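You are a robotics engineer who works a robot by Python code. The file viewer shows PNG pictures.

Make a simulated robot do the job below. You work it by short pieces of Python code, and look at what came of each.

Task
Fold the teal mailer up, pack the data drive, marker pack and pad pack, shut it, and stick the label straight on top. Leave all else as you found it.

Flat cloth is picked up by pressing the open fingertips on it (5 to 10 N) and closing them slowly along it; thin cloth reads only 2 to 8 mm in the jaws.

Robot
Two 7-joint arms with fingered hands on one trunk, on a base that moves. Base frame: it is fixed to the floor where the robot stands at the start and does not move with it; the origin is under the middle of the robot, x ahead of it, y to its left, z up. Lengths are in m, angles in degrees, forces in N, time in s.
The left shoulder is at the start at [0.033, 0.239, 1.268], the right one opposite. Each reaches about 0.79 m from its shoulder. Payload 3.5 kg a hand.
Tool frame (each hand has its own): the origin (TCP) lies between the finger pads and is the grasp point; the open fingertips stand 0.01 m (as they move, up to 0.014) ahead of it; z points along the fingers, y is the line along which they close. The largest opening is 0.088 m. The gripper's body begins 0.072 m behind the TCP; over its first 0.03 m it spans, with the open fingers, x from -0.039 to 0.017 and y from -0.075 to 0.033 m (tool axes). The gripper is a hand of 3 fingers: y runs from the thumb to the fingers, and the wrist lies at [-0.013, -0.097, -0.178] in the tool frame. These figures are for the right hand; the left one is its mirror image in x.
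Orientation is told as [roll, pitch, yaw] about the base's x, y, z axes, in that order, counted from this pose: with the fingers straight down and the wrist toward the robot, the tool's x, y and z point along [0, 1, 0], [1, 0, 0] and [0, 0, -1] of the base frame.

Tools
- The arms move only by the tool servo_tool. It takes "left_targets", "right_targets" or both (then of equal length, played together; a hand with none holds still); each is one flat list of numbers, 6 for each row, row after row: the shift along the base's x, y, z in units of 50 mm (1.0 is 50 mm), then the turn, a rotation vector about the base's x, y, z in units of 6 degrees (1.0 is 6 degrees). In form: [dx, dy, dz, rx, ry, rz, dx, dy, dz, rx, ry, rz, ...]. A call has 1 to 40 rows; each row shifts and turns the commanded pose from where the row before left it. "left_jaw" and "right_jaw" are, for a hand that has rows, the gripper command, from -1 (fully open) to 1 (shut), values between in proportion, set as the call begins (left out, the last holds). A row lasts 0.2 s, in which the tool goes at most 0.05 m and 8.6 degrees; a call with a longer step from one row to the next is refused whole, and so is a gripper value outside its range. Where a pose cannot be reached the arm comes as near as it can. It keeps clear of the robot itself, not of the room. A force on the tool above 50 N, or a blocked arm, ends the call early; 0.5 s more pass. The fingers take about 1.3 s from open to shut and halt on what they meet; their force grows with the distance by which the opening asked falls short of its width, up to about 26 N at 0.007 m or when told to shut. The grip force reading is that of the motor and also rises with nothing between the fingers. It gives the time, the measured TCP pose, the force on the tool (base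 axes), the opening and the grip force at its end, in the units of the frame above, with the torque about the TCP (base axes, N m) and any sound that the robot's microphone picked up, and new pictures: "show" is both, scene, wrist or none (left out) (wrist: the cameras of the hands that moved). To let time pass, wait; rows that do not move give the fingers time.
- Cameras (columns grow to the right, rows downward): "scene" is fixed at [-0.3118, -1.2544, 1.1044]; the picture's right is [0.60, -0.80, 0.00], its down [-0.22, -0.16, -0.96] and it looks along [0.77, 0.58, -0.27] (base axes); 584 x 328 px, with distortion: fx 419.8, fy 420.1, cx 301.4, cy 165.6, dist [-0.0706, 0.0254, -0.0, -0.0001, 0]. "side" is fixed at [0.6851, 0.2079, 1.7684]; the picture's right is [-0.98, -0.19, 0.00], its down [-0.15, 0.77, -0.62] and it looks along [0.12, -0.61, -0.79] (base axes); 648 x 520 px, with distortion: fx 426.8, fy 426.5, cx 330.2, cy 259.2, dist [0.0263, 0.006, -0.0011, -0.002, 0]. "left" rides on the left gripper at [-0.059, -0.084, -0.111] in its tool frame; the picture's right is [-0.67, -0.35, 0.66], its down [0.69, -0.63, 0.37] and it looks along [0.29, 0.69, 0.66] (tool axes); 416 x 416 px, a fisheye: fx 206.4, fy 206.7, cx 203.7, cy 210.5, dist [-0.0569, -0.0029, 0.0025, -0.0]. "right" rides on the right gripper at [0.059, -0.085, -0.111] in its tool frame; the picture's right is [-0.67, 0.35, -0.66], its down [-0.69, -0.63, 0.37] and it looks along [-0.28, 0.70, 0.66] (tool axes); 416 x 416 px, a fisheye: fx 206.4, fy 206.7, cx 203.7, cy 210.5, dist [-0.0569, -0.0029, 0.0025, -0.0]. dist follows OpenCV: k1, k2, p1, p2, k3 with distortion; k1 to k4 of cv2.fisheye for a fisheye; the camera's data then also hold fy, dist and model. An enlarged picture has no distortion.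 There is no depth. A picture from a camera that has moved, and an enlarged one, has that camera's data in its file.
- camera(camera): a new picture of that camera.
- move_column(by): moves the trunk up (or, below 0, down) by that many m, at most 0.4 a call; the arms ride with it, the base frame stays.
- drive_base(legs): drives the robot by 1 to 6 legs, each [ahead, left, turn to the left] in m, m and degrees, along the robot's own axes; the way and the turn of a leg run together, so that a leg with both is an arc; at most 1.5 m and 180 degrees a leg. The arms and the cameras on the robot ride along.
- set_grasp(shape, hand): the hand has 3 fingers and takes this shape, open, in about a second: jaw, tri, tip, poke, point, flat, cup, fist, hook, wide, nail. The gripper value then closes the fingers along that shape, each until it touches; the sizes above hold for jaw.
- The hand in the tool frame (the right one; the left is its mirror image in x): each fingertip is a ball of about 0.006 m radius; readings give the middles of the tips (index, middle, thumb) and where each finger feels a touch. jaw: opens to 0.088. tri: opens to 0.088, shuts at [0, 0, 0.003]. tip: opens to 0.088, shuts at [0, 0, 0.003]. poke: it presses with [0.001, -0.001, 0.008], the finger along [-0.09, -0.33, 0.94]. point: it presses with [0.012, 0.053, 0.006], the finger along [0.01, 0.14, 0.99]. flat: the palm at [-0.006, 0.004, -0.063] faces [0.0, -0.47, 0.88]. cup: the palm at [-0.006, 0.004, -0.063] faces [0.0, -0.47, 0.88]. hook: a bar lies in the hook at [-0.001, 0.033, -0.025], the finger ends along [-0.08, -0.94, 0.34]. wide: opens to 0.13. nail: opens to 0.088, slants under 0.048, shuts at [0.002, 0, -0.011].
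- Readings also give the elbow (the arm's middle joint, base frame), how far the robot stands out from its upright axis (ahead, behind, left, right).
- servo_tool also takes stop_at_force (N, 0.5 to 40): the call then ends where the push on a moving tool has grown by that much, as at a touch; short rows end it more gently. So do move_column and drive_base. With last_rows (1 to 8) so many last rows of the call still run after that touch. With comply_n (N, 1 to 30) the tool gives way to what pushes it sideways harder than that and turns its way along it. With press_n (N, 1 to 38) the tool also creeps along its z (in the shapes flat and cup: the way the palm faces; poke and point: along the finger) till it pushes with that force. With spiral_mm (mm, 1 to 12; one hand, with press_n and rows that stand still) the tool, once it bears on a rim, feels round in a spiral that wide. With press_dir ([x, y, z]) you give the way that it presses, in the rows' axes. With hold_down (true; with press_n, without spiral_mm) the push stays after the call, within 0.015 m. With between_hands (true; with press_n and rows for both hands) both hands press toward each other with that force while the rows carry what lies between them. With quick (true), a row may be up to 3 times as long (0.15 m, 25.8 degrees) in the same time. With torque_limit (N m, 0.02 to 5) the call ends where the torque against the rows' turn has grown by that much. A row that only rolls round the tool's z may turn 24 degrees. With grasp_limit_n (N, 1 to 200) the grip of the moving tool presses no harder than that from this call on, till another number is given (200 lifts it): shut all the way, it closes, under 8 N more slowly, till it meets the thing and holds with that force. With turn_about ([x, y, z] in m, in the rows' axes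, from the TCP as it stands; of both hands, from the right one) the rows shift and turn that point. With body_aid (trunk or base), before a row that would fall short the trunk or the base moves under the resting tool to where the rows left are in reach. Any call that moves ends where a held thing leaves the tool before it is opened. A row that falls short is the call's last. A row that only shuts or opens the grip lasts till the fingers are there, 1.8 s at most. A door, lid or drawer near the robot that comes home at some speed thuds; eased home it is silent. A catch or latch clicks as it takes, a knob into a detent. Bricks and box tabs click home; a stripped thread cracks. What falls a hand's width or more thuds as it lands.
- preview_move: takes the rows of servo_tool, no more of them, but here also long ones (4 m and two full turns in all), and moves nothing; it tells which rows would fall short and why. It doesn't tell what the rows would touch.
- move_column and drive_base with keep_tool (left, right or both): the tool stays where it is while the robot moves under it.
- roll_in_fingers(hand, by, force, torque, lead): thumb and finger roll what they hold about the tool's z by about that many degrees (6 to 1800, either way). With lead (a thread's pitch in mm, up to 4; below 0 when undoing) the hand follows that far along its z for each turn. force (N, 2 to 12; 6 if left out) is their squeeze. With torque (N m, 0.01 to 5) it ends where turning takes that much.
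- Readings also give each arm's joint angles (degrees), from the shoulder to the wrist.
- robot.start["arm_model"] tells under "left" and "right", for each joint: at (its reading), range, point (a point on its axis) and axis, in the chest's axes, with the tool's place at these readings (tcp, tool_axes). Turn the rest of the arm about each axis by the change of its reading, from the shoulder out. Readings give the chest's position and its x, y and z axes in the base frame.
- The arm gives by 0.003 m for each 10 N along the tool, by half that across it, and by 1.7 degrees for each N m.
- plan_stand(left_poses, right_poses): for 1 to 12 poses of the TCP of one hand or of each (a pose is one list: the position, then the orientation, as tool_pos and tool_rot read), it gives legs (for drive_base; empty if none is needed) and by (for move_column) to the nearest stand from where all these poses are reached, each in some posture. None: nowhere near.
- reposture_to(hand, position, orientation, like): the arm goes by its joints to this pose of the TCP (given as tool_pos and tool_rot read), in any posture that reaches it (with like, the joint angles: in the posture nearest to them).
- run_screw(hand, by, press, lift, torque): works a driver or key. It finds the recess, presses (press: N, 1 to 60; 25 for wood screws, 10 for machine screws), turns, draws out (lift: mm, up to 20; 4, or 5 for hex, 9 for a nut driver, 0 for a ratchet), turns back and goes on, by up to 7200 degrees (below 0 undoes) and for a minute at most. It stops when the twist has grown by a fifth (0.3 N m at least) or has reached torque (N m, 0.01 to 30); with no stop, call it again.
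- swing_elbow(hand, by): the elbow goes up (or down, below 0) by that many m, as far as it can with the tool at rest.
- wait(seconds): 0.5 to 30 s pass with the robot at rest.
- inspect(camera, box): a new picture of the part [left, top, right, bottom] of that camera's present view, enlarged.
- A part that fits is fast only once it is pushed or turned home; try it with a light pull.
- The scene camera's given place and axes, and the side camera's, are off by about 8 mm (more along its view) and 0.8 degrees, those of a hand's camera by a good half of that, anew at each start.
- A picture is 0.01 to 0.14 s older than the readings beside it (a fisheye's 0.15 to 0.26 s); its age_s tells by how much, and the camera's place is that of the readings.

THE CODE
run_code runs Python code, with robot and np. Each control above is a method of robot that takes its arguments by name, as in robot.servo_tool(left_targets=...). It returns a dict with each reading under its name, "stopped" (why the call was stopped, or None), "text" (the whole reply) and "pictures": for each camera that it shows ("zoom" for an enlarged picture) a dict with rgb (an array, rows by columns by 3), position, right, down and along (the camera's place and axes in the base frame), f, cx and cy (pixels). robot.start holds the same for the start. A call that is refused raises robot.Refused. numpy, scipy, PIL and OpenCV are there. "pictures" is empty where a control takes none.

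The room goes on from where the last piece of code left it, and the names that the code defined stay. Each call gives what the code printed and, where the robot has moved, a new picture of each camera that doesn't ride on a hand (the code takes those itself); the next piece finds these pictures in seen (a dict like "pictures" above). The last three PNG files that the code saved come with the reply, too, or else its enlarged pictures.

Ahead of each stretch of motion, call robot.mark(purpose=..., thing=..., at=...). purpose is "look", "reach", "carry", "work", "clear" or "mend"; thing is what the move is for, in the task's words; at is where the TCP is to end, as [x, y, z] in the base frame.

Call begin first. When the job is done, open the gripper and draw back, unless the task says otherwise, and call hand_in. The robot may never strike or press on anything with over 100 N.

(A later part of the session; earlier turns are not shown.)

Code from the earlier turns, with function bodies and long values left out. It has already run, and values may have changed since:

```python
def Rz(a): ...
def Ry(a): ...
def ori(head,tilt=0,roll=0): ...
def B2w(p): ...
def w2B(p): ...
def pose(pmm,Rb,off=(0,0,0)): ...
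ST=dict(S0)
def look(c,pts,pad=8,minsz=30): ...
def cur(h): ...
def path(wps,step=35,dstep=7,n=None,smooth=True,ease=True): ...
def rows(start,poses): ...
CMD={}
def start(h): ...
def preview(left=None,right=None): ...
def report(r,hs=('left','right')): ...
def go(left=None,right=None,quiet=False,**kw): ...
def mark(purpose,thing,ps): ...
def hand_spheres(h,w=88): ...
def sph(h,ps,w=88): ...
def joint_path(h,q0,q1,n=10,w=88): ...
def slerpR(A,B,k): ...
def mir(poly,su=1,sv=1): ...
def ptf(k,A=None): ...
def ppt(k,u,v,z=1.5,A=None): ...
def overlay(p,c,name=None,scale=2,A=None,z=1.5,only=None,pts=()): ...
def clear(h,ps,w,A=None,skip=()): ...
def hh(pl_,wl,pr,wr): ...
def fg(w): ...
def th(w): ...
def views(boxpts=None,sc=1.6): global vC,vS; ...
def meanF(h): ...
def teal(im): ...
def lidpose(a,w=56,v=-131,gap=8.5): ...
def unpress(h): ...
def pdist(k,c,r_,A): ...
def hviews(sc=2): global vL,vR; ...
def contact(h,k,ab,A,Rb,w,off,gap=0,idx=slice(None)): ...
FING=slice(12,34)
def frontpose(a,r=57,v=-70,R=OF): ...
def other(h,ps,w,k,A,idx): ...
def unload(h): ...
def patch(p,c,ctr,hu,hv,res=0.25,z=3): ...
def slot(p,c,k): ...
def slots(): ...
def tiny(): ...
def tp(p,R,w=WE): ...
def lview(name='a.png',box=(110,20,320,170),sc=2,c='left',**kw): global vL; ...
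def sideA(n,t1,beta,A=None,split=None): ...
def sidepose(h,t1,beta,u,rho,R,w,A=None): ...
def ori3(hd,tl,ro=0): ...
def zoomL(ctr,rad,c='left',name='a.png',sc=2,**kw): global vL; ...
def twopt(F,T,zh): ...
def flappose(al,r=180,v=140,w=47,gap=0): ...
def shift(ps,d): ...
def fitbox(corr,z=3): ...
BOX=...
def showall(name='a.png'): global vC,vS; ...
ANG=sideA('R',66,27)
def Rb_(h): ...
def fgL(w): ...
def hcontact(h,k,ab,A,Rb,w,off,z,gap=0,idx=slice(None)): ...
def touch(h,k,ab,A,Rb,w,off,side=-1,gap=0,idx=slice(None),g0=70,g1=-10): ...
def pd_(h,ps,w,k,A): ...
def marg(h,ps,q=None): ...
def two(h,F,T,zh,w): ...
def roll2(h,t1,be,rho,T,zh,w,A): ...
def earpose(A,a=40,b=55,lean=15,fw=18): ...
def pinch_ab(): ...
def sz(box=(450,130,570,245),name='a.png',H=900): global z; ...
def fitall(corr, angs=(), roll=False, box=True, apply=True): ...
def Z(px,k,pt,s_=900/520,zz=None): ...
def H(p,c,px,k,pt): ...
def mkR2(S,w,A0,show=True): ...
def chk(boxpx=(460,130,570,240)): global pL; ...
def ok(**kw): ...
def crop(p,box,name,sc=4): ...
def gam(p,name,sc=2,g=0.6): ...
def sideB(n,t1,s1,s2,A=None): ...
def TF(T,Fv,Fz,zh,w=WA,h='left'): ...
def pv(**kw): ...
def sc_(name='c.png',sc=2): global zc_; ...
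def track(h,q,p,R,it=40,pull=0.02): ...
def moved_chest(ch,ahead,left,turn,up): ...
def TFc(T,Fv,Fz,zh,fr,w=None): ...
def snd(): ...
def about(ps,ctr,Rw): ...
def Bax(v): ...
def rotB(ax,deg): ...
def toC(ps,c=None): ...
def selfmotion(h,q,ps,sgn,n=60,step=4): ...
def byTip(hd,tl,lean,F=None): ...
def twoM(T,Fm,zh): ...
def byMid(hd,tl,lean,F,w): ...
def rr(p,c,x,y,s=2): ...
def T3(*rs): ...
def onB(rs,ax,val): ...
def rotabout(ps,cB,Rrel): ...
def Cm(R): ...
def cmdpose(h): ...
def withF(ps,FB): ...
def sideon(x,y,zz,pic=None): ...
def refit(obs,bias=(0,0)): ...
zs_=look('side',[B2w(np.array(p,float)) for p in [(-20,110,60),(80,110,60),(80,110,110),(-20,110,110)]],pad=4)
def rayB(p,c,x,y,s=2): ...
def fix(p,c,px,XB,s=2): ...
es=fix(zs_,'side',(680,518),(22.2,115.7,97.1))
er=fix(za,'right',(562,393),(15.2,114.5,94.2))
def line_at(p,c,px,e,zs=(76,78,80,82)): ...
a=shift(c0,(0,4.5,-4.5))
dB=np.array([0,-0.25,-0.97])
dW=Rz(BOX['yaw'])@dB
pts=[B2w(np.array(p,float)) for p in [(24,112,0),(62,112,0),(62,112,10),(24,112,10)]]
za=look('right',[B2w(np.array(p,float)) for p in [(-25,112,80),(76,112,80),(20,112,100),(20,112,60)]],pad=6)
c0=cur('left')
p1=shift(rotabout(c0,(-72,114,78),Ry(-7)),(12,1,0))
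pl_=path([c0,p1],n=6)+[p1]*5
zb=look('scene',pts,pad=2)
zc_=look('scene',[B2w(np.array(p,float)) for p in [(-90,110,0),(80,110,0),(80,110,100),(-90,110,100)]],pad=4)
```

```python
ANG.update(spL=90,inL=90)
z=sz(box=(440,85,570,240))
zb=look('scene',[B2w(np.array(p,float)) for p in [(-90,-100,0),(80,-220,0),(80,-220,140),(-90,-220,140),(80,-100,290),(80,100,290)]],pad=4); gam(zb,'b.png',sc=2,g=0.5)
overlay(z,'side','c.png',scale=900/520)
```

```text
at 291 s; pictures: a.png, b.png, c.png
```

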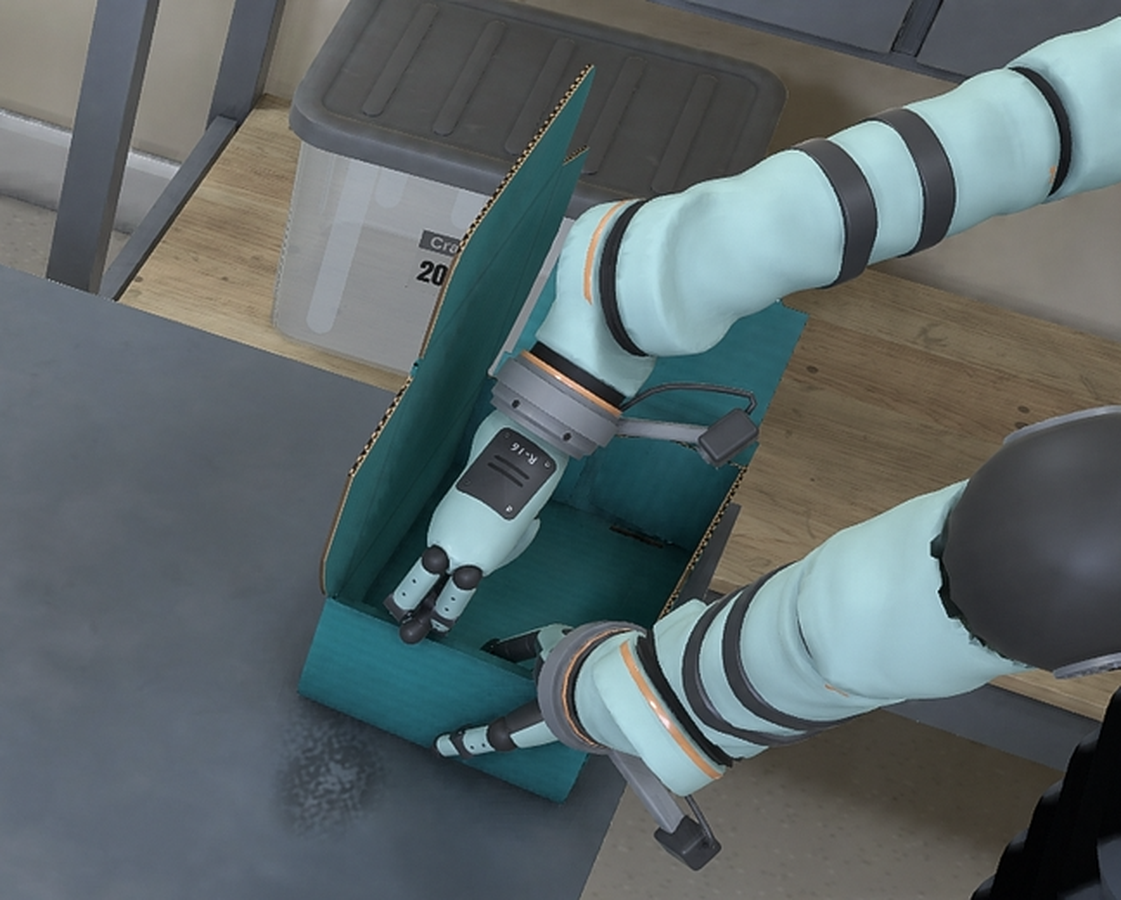

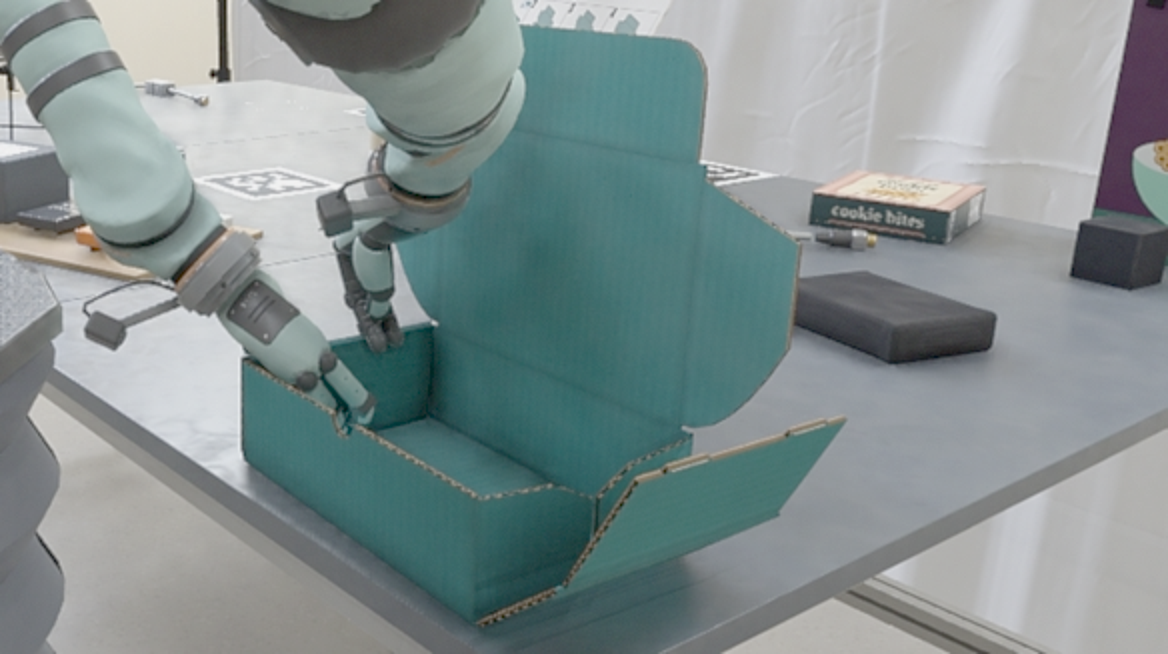

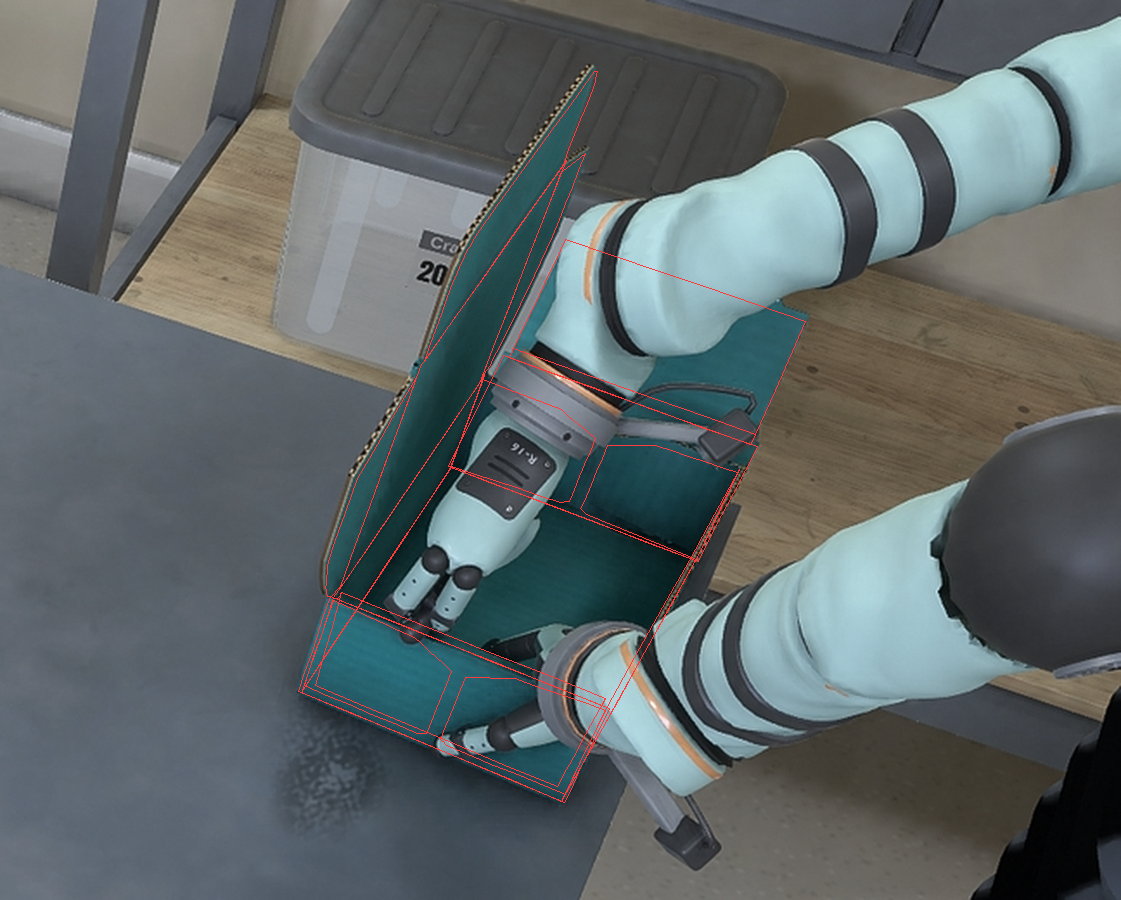

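```python
ANG.update(lid=1,outR=45,spR=10,inR=17)
def spl(be): return min(be*0.3,45) if be<150 else 45+(be-150)*0.2
def AR(t1,be): return sideA('R',t1,be,None,split=spl(be))
def fpt(t1,be,rho,u,g=7.5): return np.array(ppt('inR',u,-(196.3+rho),1.5-g,AR(t1,be)),float)
def pushpose(t1,be,rho,u,Rb,w=88):
    g=7.5
    for it in range(6):
        ps=pose(tuple(fpt(t1,be,rho,u,g)),Rb,fg(w)); dd=pd_('right',ps,w,'inR',AR(t1,be))[FING]; g-=dd.min()
    return ps,int(np.argmin(dd))+12
def sqpose(be,rho,u,zt,lean):
    g=7.5; T=np.array([u,-126.6,zt])
    for it in range(8):
        F=fpt(90,be,rho,u,g); D=np.linalg.norm(F-T); w=float(np.clip(D-13.1,0,88))
        d=(F-T)/D; zh=np.array([0,d[2],-d[1]])*np.cos(np.radians(lean))+np.array([1,0,0])*np.sin(np.radians(lean))
        ps=two('right',F,T,zh,w); dd=pd_('right',ps,w,'inR',AR(90,be))[FING]; g-=dd.min()
    return ps,w,int(np.argmin(dd))+12
KB=[]
for be,rho,zt,lean in [(80,46,22,20),(95,47,24,22),(110,48,26,24),(125,49,28,26),(140,50,29,29),(155,51,29,33),(168,52,28,38),(179,52,28,42)]:
    ps,w,i=sqpose(be,rho,3,zt,lean); KB.append((ps,w,be))
    A=AR(90,be)
    print(be,w2B(ps[0]).round(0),'w',round(w),'sph',i,'palm/ridge',pd_('right',ps,w,'spR',A).min().round(0),'thumb',pd_('right',ps,w,'outR',A).min().round(1),int(pd_('right',ps,w,'outR',A).argmin()),clear('right',ps,w,A,skip=('inR','outR','spR','fearR','bearR')))
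Rb80=Rz(-BOX['yaw'])@KB[0][0][1]; print(Rb80.round(2))
KA=[]
for t1,be,rho in [(45,27,50),(60,34,50),(75,42,49),(90,50,48),(90,65,47)]:
    ps,i=pushpose(t1,be,rho,3,Rb80); KA.append(ps); A=AR(t1,be)
    print(t1,be,w2B(ps[0]).round(0),i,'thumb',pd_('right',ps,88,'outR',A).min().round(1),clear('right',ps,88,A,skip=('inR','outR','spR')))
CMD.clear()
pre=shift(KA[0],(0,-14,6)); top=shift(KA[0],(0,-2,55))
c0=cur('right'); up=shift(c0,(-2,-3,28)); mid=pose((-5,-60,150),slerpR(Rb_('right'),Rb80,0.45))
app=path([up,mid,top,pre],step=45,dstep=8)
print(len(app),robot.preview_move(right_targets=rows(c0,[up]+app+KA+[k[0] for k in KB]))['text'][:700])
```

```text
80 [   1. -101.   61.] w 80 sph 12 palm/ridge 18.0 thumb 1.5 0 {'base': (16, 0), 'table': (17, 0), 'front': (49, 34)}
95 [  1. -98.  56.] w 72 sph 12 palm/ridge 12.0 thumb 1.4 0 {'base': (18, 0), 'table': (19, 0), 'front': (45, 34)}
110 [  1. -97.  51.] w 63 sph 12 palm/ridge 7.0 thumb 1.2 0 {'base': (19, 0), 'table': (21, 0), 'front': (40, 34)}
125 [  1. -98.  45.] w 53 sph 12 palm/ridge 3.0 thumb 1.1 0 {'base': (21, 0), 'table': (23, 0), 'front': (36, 35)}
140 [   1. -101.   40.] w 42 sph 12 palm/ridge 1.0 thumb 1.0 0 {'base': (22, 0), 'table': (24, 0), 'front': (30, 35)}
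155 [   1. -105.   34.] w 31 sph 12 palm/ridge -4.0 thumb 0.8 35 {'base': (22, 0), 'table': (24, 0), 'front': (24, 35)}
168 [   1. -110.   30.] w 20 sph 12 palm/ridge -12.0 thumb -6.0 35 {'base': (16, 12), 'front': (16, 35), 'table': (19, 12)}
179 [   0. -115.   28.] w 11 sph 12 palm/ridge -14.0 thumb -10.3 35 {'front': (12, 35), 'base': (13, 12), 'table': (16, 12)}
[[-0.94 -0.02  0.34]
 [ 0.26  0.59  0.76]
 [-0.22  0.8  -0.55]]
45 27 [   1. -228.   64.] 12 thumb 48.2 {'dustR': (71, 23), 'table': (75, 0), 'bearR': (80, 12)}
60 34 [   1. -193.   82.] 12 thumb 48.4 {'table': (53, 0), 'dustR': (59, 23), 'fearR': (65, 12)}
75 42 [   1. -155.   87.] 12 thumb 44.3 {'table': (40, 0), 'bearR': (55, 0), 'fearR': (56, 12)}
90 50 [   1. -117.   79.] 12 thumb 20.4 {'bearR': (18, 0), 'fearR': (21, 0), 'table': (32, 0)}
90 65 [   1. -109.   69.] 12 thumb 11.8 {'bearR': (9, 0), 'fearR': (13, 0), 'table': (22, 0)}
12 every row is in reach
right fingertips at the last pose, as now bent (base frame): [[0.277, -1.06, 0.777], [0.287, -1.06, 0.786], [0.287, -1.037, 0.781]]
at 291 s; pictures: scene, side
```

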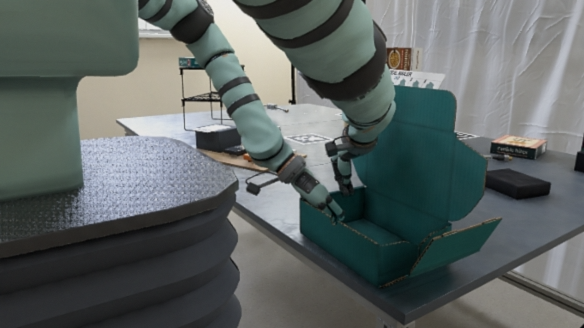

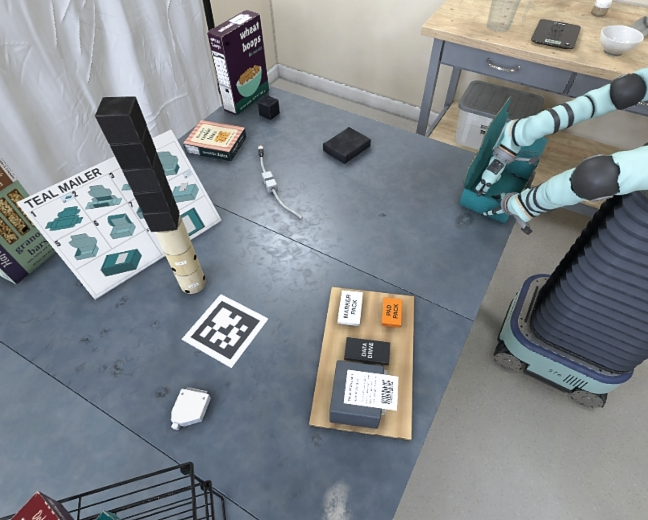

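```python
A54=sideB('L',90,54,126)
psL=pose((-15,112.8,16.9),Ry(-29.5)@ori(-89)); print('model depth at true palm contact',pd_('left',psL,14,'spL',A54).min().round(1),pd_('left',psL,14,'outL',A54).min().round(1))
for k in KB[-3:]: print(k[2],pd_('right',k[0],k[1],'spR',sideB('R',90,50,k[2]-50)).min().round(1))
Rc=Rb_('right')
mid=pose((-8,-70,158),slerpR(Rc,Rb80,0.3)); mid2=pose((-4,-185,158),slerpR(Rc,Rb80,0.62)); top=shift(KA[0],(0,-12,42)); pre=shift(KA[0],(0,-8,3))
app=path([up,mid,mid2,top,pre],step=44,dstep=8)
for i,p in enumerate(app): print(i,w2B(p[0]).round(0),clear('right',p,min(88,14*(i+1)),skip=()),hh(cur('left'),8,p,88))
```

```text
model depth at true palm contact -14.0 -11.5
155 -4.1
168 -11.5
179 -14.0
0 [ 14.  84. 111.] {'spL': (29, 12), 'inL': (30, 12), 'outL': (33, 12)} 47
1 [  8.  58. 124.] {'flap': (41, 44), 'lid': (44, 28), 'dustL': (47, 28)} 50
2 [  3.  30. 137.] {'flap': (48, 44), 'lid': (49, 28), 'dustL': (64, 28)} 64
3 [ -2.  -1. 147.] {'lid': (53, 28), 'flap': (54, 44), 'dustR': (70, 44)} 84
4 [ -6. -35. 155.] {'lid': (57, 28), 'flap': (60, 44), 'dustR': (72, 44)} 109
5 [ -8. -71. 158.] {'lid': (59, 28), 'flap': (64, 30), 'fearR': (71, 0)} 138
6 [  -8. -113.  158.] {'inR': (31, 0), 'lid': (60, 23), 'flap': (64, 28)} 174
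7 [  -6. -155.  158.] {'inR': (4, 0), 'lid': (59, 23), 'dustR': (59, 23)} 213
8 [  -4. -186.  158.] {'inR': (25, 0), 'dustR': (58, 23), 'lid': (68, 23)} 245
9 [  -2. -209.  151.] {'inR': (45, 0), 'dustR': (57, 23), 'lid': (83, 23)} 267
10 [  -0. -228.  135.] {'inR': (37, 12), 'dustR': (61, 23), 'spR': (91, 0)} 283
11 [   1. -238.  116.] {'inR': (23, 12), 'dustR': (68, 23), 'spR': (91, 0)} 291
12 [   1. -240.   96.] {'inR': (8, 12), 'dustR': (70, 23), 'spR': (76, 12)} 289
13 [   1. -236.   67.] {'inR': (7, 12), 'spR': (49, 12), 'outR': (55, 12)} 280
at 291 s; pictures: none, as the robot has not moved
```

```python
CMD['left']=cmdpose('left'); CMD['right']=cmdpose('right')
L1=withF(cur('left'),(0,0,16))
c0=cur('right'); up=shift(c0,(-2,-2,30))
pl_=path([start('left'),L1],n=2); pr_=path([start('right'),c0],n=2)+path([c0,up],n=2,ease=False)
mark('reach','right side wall of the mailer',pre)
assert ok(left=pl_+[L1]*2,right=pr_)
r=go(left=pl_,right=pr_,quiet=True); print(r['stopped'],ST['left_force'],w2B(cur('right')[0]).round(1))
mid=pose((-8,-70,165),slerpR(Rc,Rb80,0.3)); mid2=pose((-4,-185,172),slerpR(Rc,Rb80,0.62))
app=path([cur('right'),mid,mid2,top,pre],step=46,dstep=8)
print(len(app),min(list(clear('right',p,88).values())[0][0] for p in app[3:]))
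if r['stopped'] is None and ok(right=app):
    r=go(right=app,right_jaw=-1)
zb=look('scene',[B2w(np.array(p,float)) for p in [(-90,-100,0),(80,-220,0),(80,-260,140),(-90,-260,140),(80,100,100),(-90,110,0)]],pad=4); overlay(zb,'scene','b.png',scale=2)
z=sz(box=(440,85,570,240))
```

```text
None [-4.6, 0.3, 20.6] [ 22.3 107.3  95.1]
14 7
t 295.3 stopped None
left B [ -8.4 115.5  15.5] z [ 0.59  0.06 -0.81] y [ 0.1 -1.   0. ] F_B [-2.3  0.1 20.9] w 0.0076 grip 14.8 q [  68.   45. -118.   86.  114.   22.  -89.]
    tips [[-8.1, 110.7, 11.0], [0.2, 106.7, 19.8], [-9.3, 126.6, 12.6]]
right B [   0.2 -238.4   67.2] z [ 0.34  0.77 -0.54] y [-0.03  0.58  0.81] F_B [-0.1 -2.3  2.9] w 0.0832 grip 0.0 q [ 23.  23.  -5.  43. 154. -99. -98.]
    tips [[-3.5, -205.9, 105.9], [9.8, -208.7, 109.9], [2.0, -267.3, 25.6]]
   | left_touch: [[-0.003, 0.0027, 0.0041], -, [-0.0019, -0.0083, 0.0022]]
   | right_touch: [[0.0063, 0.0557, 0.0052], [-0.006, 0.0551, 0.009], -]
   | right joints allow a turn about the tool's z of: [130.0, -140.0]
at 295 s; pictures: scene, side, b.png, a.png
```

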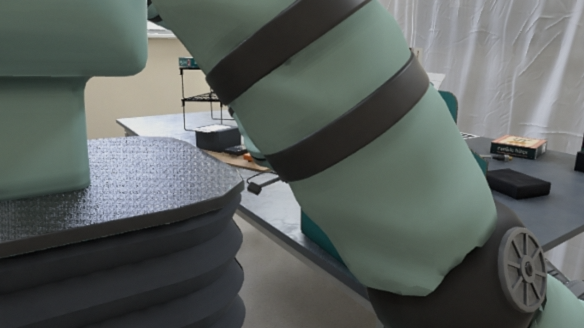

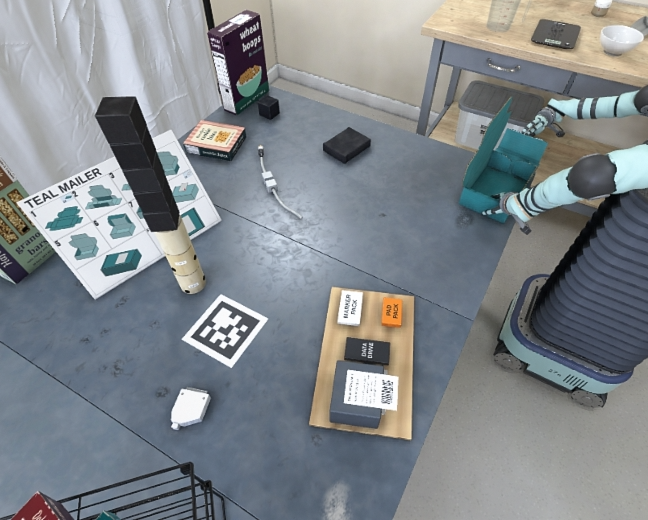

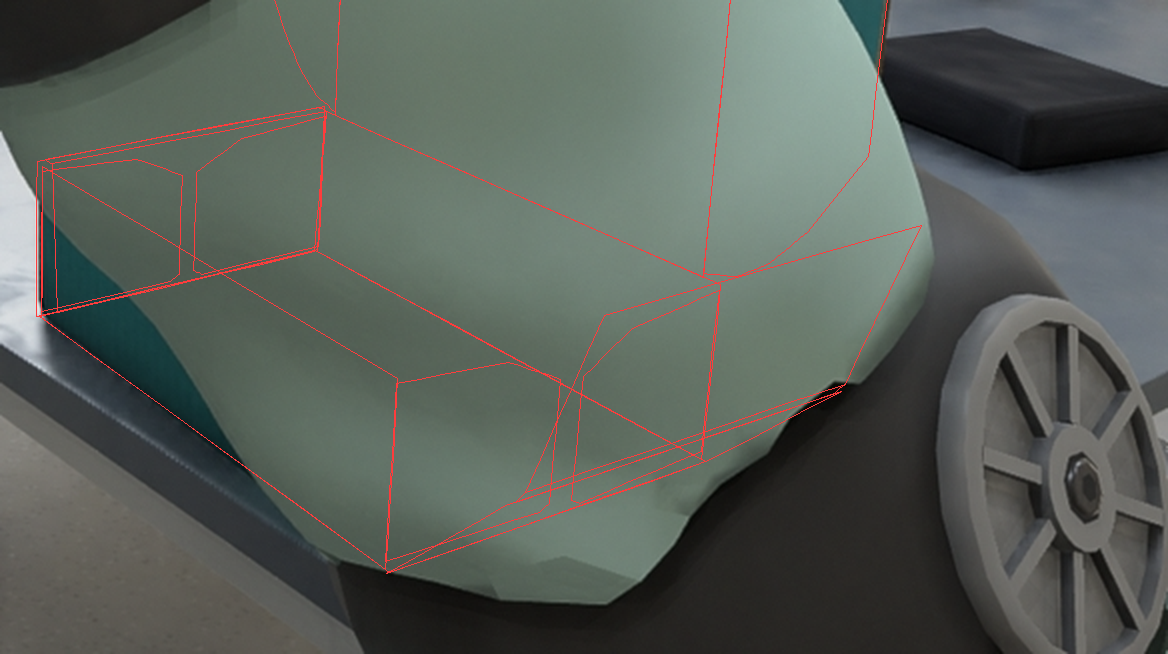

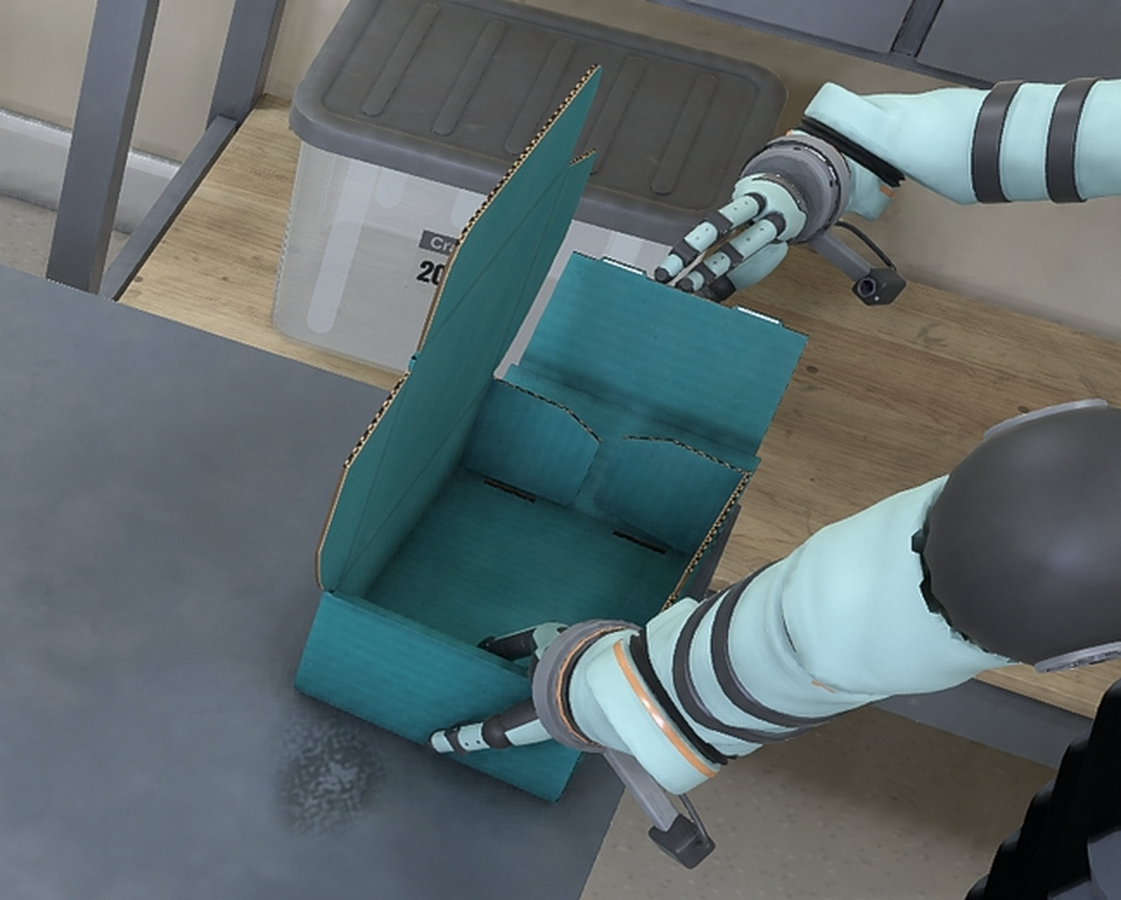

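```python
pr=robot.camera(camera='right')['pictures']['right']; gam(pr,'b.png'); overlay(pr,'right','c.png',only=['outR','spR','inR','fearR','bearR','base'])
```

```text
at 295 s; pictures: b.png, c.png
```

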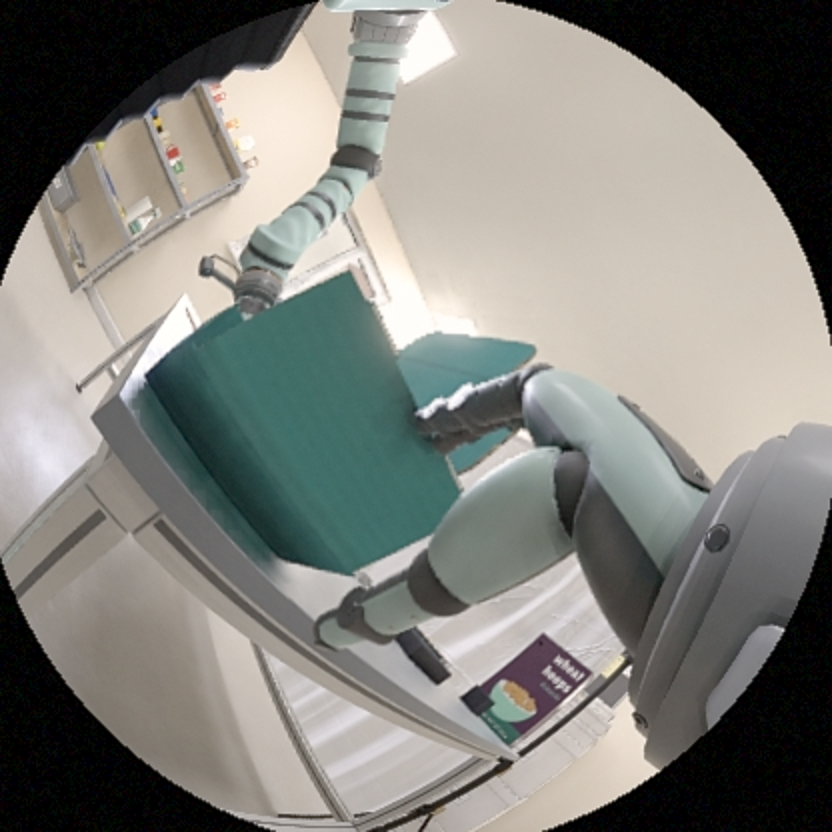

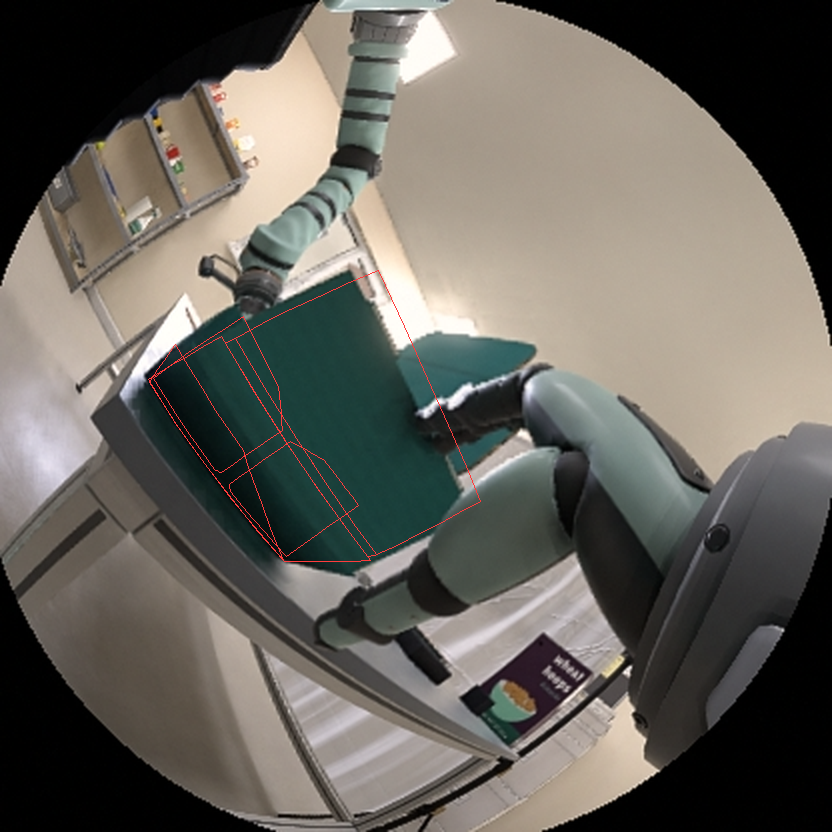

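```python
c0=cur('right'); a=shift(c0,(0,-9,-6)); b=shift(KA[0],(0,-2,-4))
pr_=path([c0,a],n=2)+path([a,b,KA[1],KA[2],KA[3],KA[4],KB[0][0]],step=17)
print(len(pr_),ok(right=pr_))
mark('work','fold the right side wall up and over',KB[0][0])
r=go(right=pr_,right_jaw=-1)
z=sz(box=(440,85,570,240))
pr=robot.camera(camera='right')['pictures']['right']; overlay(pr,'right','c.png',only=['outR','spR','inR','base'],A=AR(90,80))
pl=robot.camera(camera='left')['pictures']['left']; overlay(pl,'left','b.png',only=['outR','spR','inR','base'],A=AR(90,80))
```

```text
15 True
t 298.8 stopped None
left B [ -7.9 115.6  15.5] z [ 0.59  0.05 -0.81] y [ 0.1 -1.   0. ] F_B [-1.   0.1 21.1] w 0.0076 grip 15.2 q [  68.   45. -118.   86.  114.   22.  -88.]
    tips [[-7.7, 110.8, 11.0], [0.6, 106.8, 19.8], [-8.9, 126.6, 12.6]]
right B [  0.3 -99.3  60. ] z [ 0.34  0.76 -0.56] y [-0.02  0.6   0.8 ] F_B [-0.7 -1.6  2.5] w 0.0852 grip 0.0 q [  23.    8.   -6.   51.  135.  -82. -102.]
    tips [[-3.2, -70.2, 87.6], [8.9, -69.9, 99.9], [1.7, -129.0, 18.9]]
   | left_touch: [[-0.0032, 0.0014, 0.0041], -, [-0.0022, -0.007, 0.0019]]
   | right_touch: [[0.006, 0.0375, 0.0085], -, -]
   | right joints allow a turn about the tool's z of: [70.0, -360.0]
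at 299 s; pictures: scene, side, a.png, c.png, b.png
```

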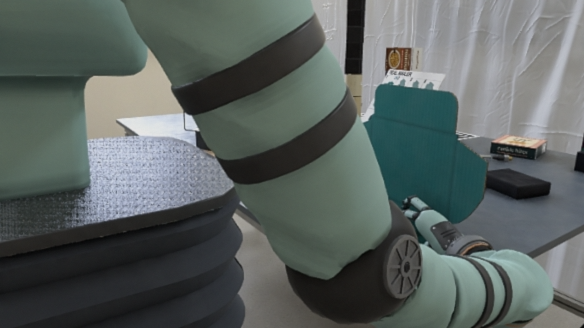

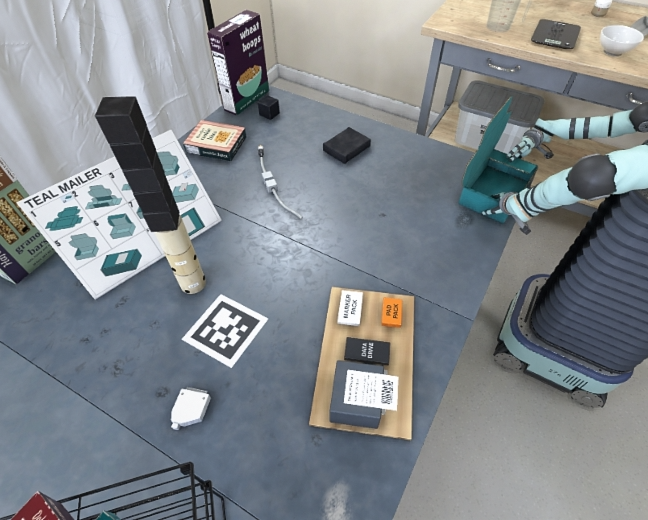

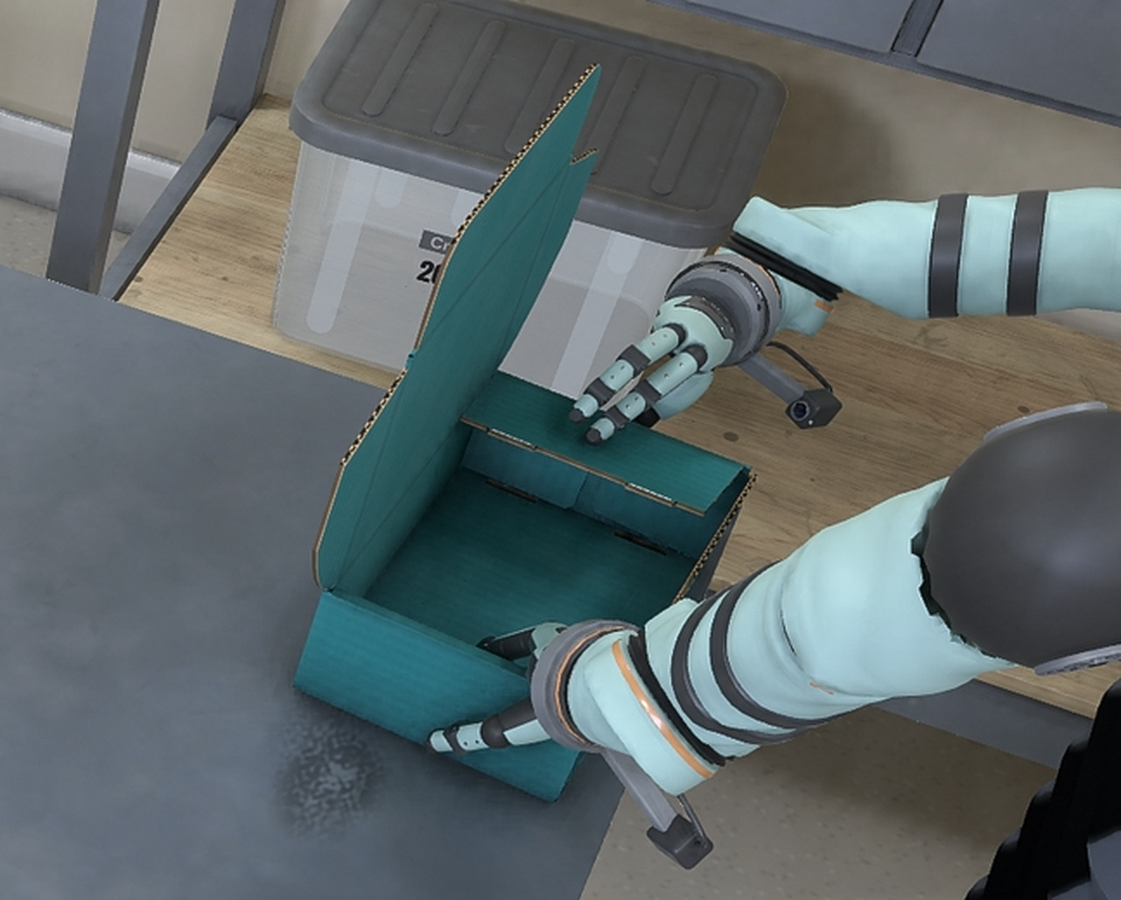

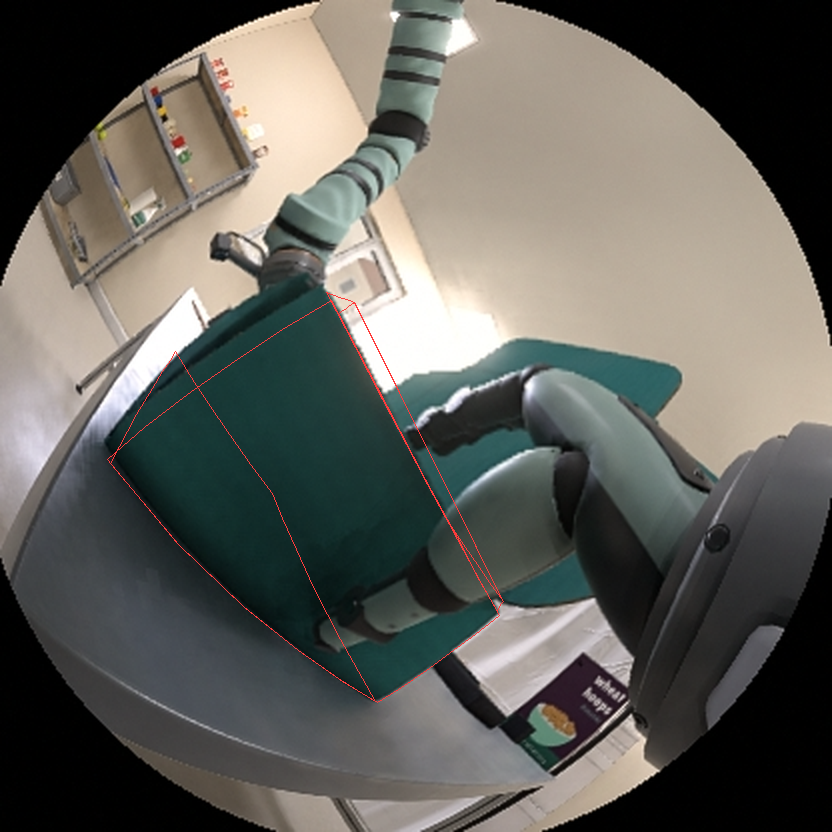

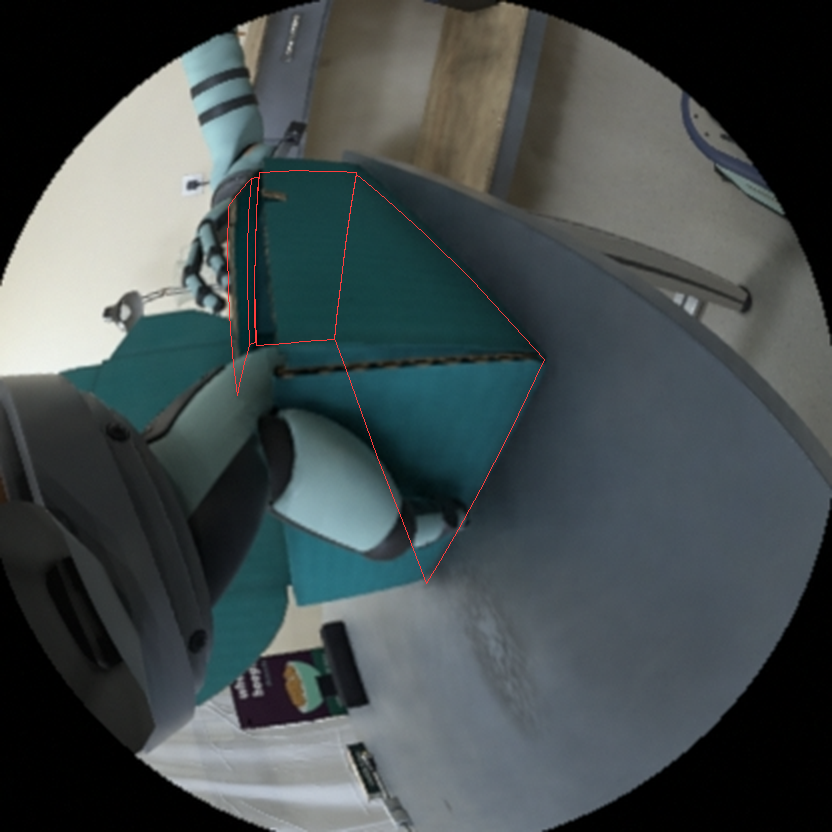

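```python
KB=[]
for be,rho,zt,lean in [(80,46,22,20),(95,47,24,22),(110,48,26,24),(125,49,28,26),(140,50,29,29),(155,51,28,32),(168,52,27,35),(179,53,26,37)]:
    ps,w,i=sqpose(be,rho,3,zt,lean); KB.append((shift(ps,(0,0.0,0)),w,be))
print([round(float(pd_('right',k[0],k[1],'spR',sideB('R',90,spl(k[2]),k[2]-spl(k[2]))).min())) for k in KB])
pr_=path([cur('right')]+[k[0] for k in KB[1:4]],step=10,dstep=5)
print(len(pr_),ok(right=pr_))
mark('work','roll the right inner wall down over the ears',KB[-1][0])
r=go(right=pr_,right_jaw=1,grasp_limit_n=8); print(KB[3][1])
z=sz(box=(440,85,570,240))
zb=look('scene',[B2w(np.array(p,float)) for p in [(-90,-100,0),(80,-220,0),(80,-200,140),(-90,-200,140),(80,0,100),(-90,0,0)]],pad=4); gam(zb,'b.png',g=0.55)
```

```text
[18, 12, 7, 3, 1, -4, -9, -12]
8 True
t 300.9 stopped None
left B [ -7.9 115.7  15.5] z [ 0.59  0.06 -0.81] y [ 0.1 -1.   0. ] F_B [-1.2  0.1 21.2] w 0.0076 grip 14.7 q [  68.   45. -118.   85.  114.   22.  -89.]
    tips [[-7.6, 110.9, 11.0], [0.7, 106.9, 19.8], [-8.9, 126.7, 12.6]]
right B [  1.5 -98.3  45.6] z [ 0.44  0.42 -0.79] y [-0.03  0.89  0.46] F_B [-0.9 -0.5  1.6] w 0.0539 grip 5.2 q [ 18.  16. -20.  74. 102. -55. -90.]
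    tips [[-2.2, -61.5, 57.8], [9.8, -69.0, 63.0], [3.2, -122.9, 29.4]]
   | left_touch: [[-0.0022, 0.0022, 0.0038], -, [-0.0016, -0.0072, 0.0015]]
   | right_touch: [[0.006, 0.0355, 0.006], [-0.0082, 0.0297, 0.006], [0.0012, -0.0241, 0.0048]]
   | right joints allow a turn about the tool's z of: [60.0, -320.0]
52.83019315047755
at 301 s; pictures: scene, side, a.png, b.png
```

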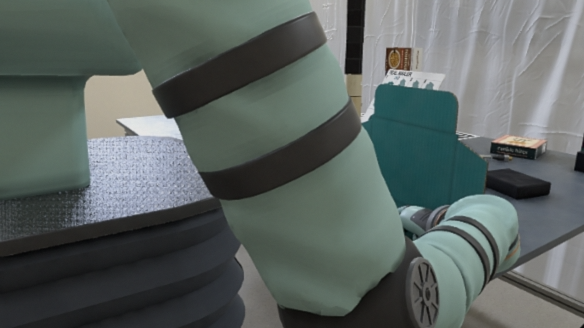

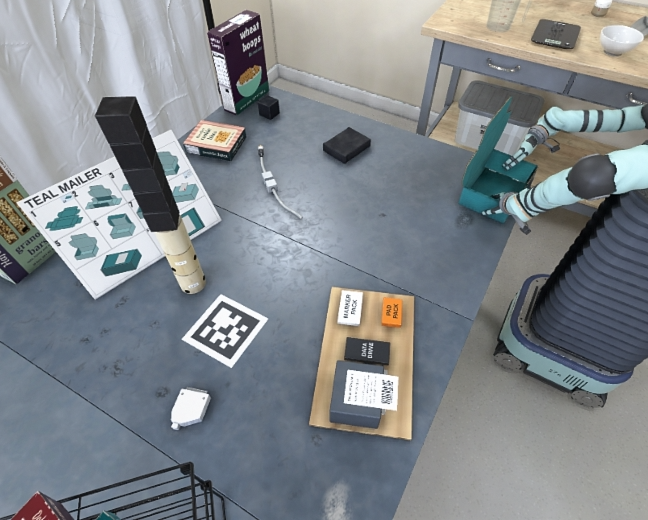

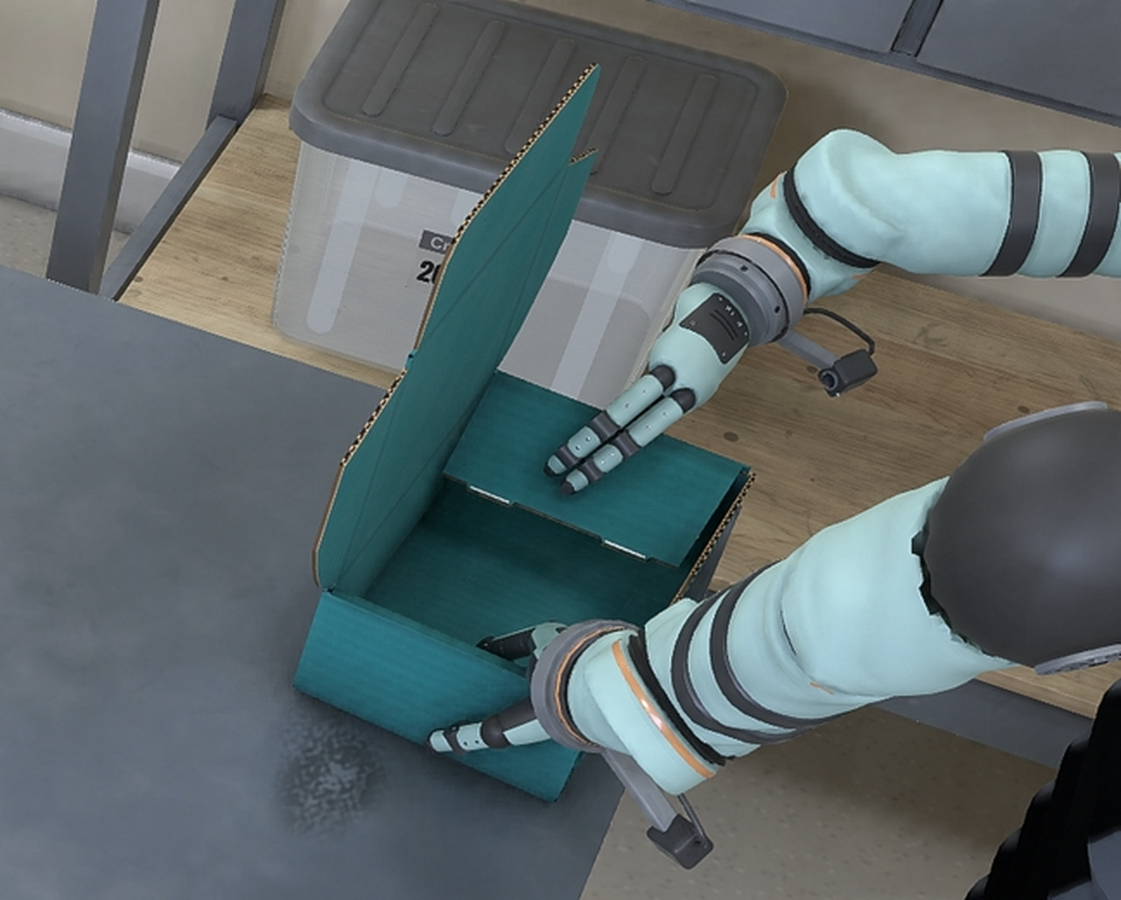

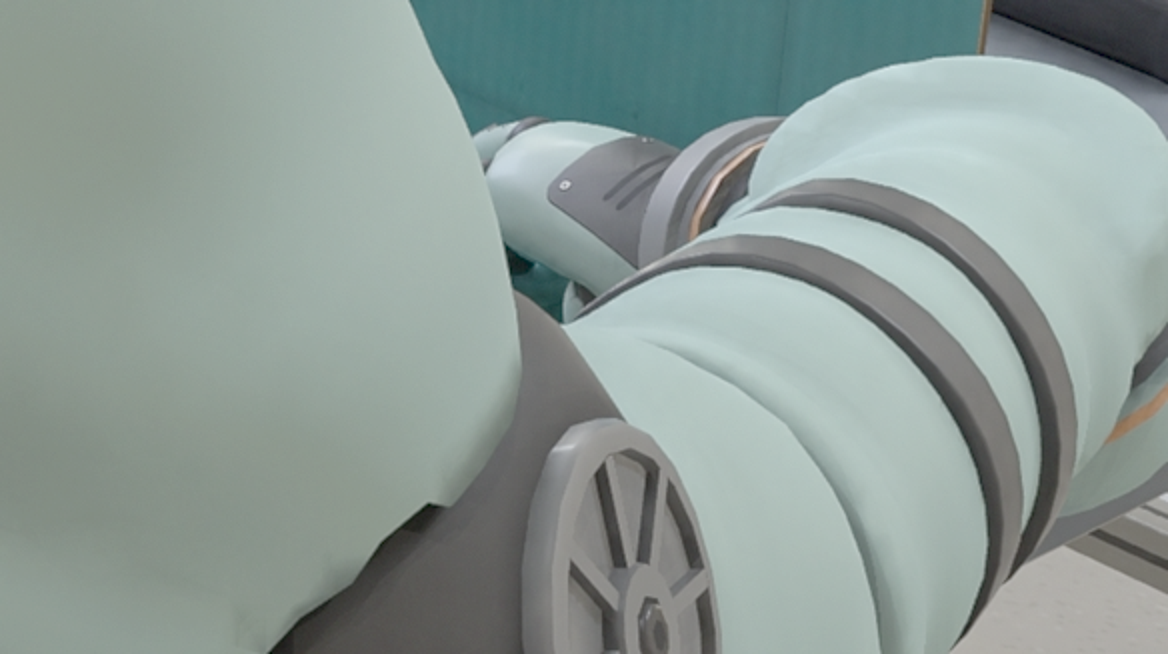

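```python
KC=[shift(k[0],(0,d,0)) for k,d in zip(KB[4:],(1.5,2.5,3,2.5))]
pr_=path([cur('right')]+KC,step=7,dstep=4.2)+[KC[-1]]*2
print(len(pr_),ok(right=pr_),w2B(KC[-1][0]).round(1))
r=go(right=pr_,right_jaw=1,grasp_limit_n=10); print(snd(),np.array(ST['right_ft_torque'])@Rz(BOX['yaw']))
z=sz(box=(450,130,560,230))
pr=robot.camera(camera='right')['pictures']['right']; gam(pr,'c.png')
zb=look('scene',[B2w(np.array(p,float)) for p in [(-90,-100,0),(80,-160,0),(80,-140,120),(-90,-140,120),(80,0,100),(-90,0,0)]],pad=4); gam(zb,'b.png',g=0.55)
```

```text
13 True [   0.5 -112.2   27.1]
t 303.7 stopped None
left B [ -6.2 114.6  16.3] z [ 0.59  0.05 -0.81] y [ 0.1  -1.    0.01] F_B [-0.9 -1.7 21.5] w 0.0076 grip 15.0 q [  68.   45. -118.   85.  114.   22.  -88.]
    tips [[-5.9, 109.7, 11.8], [2.3, 105.8, 20.6], [-7.2, 125.6, 13.4]]
right B [   0.4 -109.5   29.7] z [ 0.61 -0.01 -0.79] y [-0.08  0.99 -0.07] F_B [0.4 2.  7.5] w 0.0263 grip 10.3 q [ 18.  16. -30.  87.  54. -54. -66.]
    tips [[-2.5, -87.4, 23.3], [8.0, -89.8, 32.1], [1.9, -121.5, 29.3]]
   | left_mean force: [-0.88, -1.71, 20.66]
   | left_touch: [[-0.0025, 0.0016, 0.0034], -, [-0.0018, -0.0067, 0.002]]
   | right_mean force: [0.64, 2.27, 7.48]
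   | right_touch: [[0.0051, 0.0205, 0.0034], [-0.0066, 0.016, 0.0054], [0.0002, -0.0077, 0.0017]]
   | right joints allow a turn about the tool's z of: [50.0, -270.0]
[] [ 0.1378 -0.0178  0.    ]
at 304 s; pictures: scene, side, a.png, c.png, b.png
```

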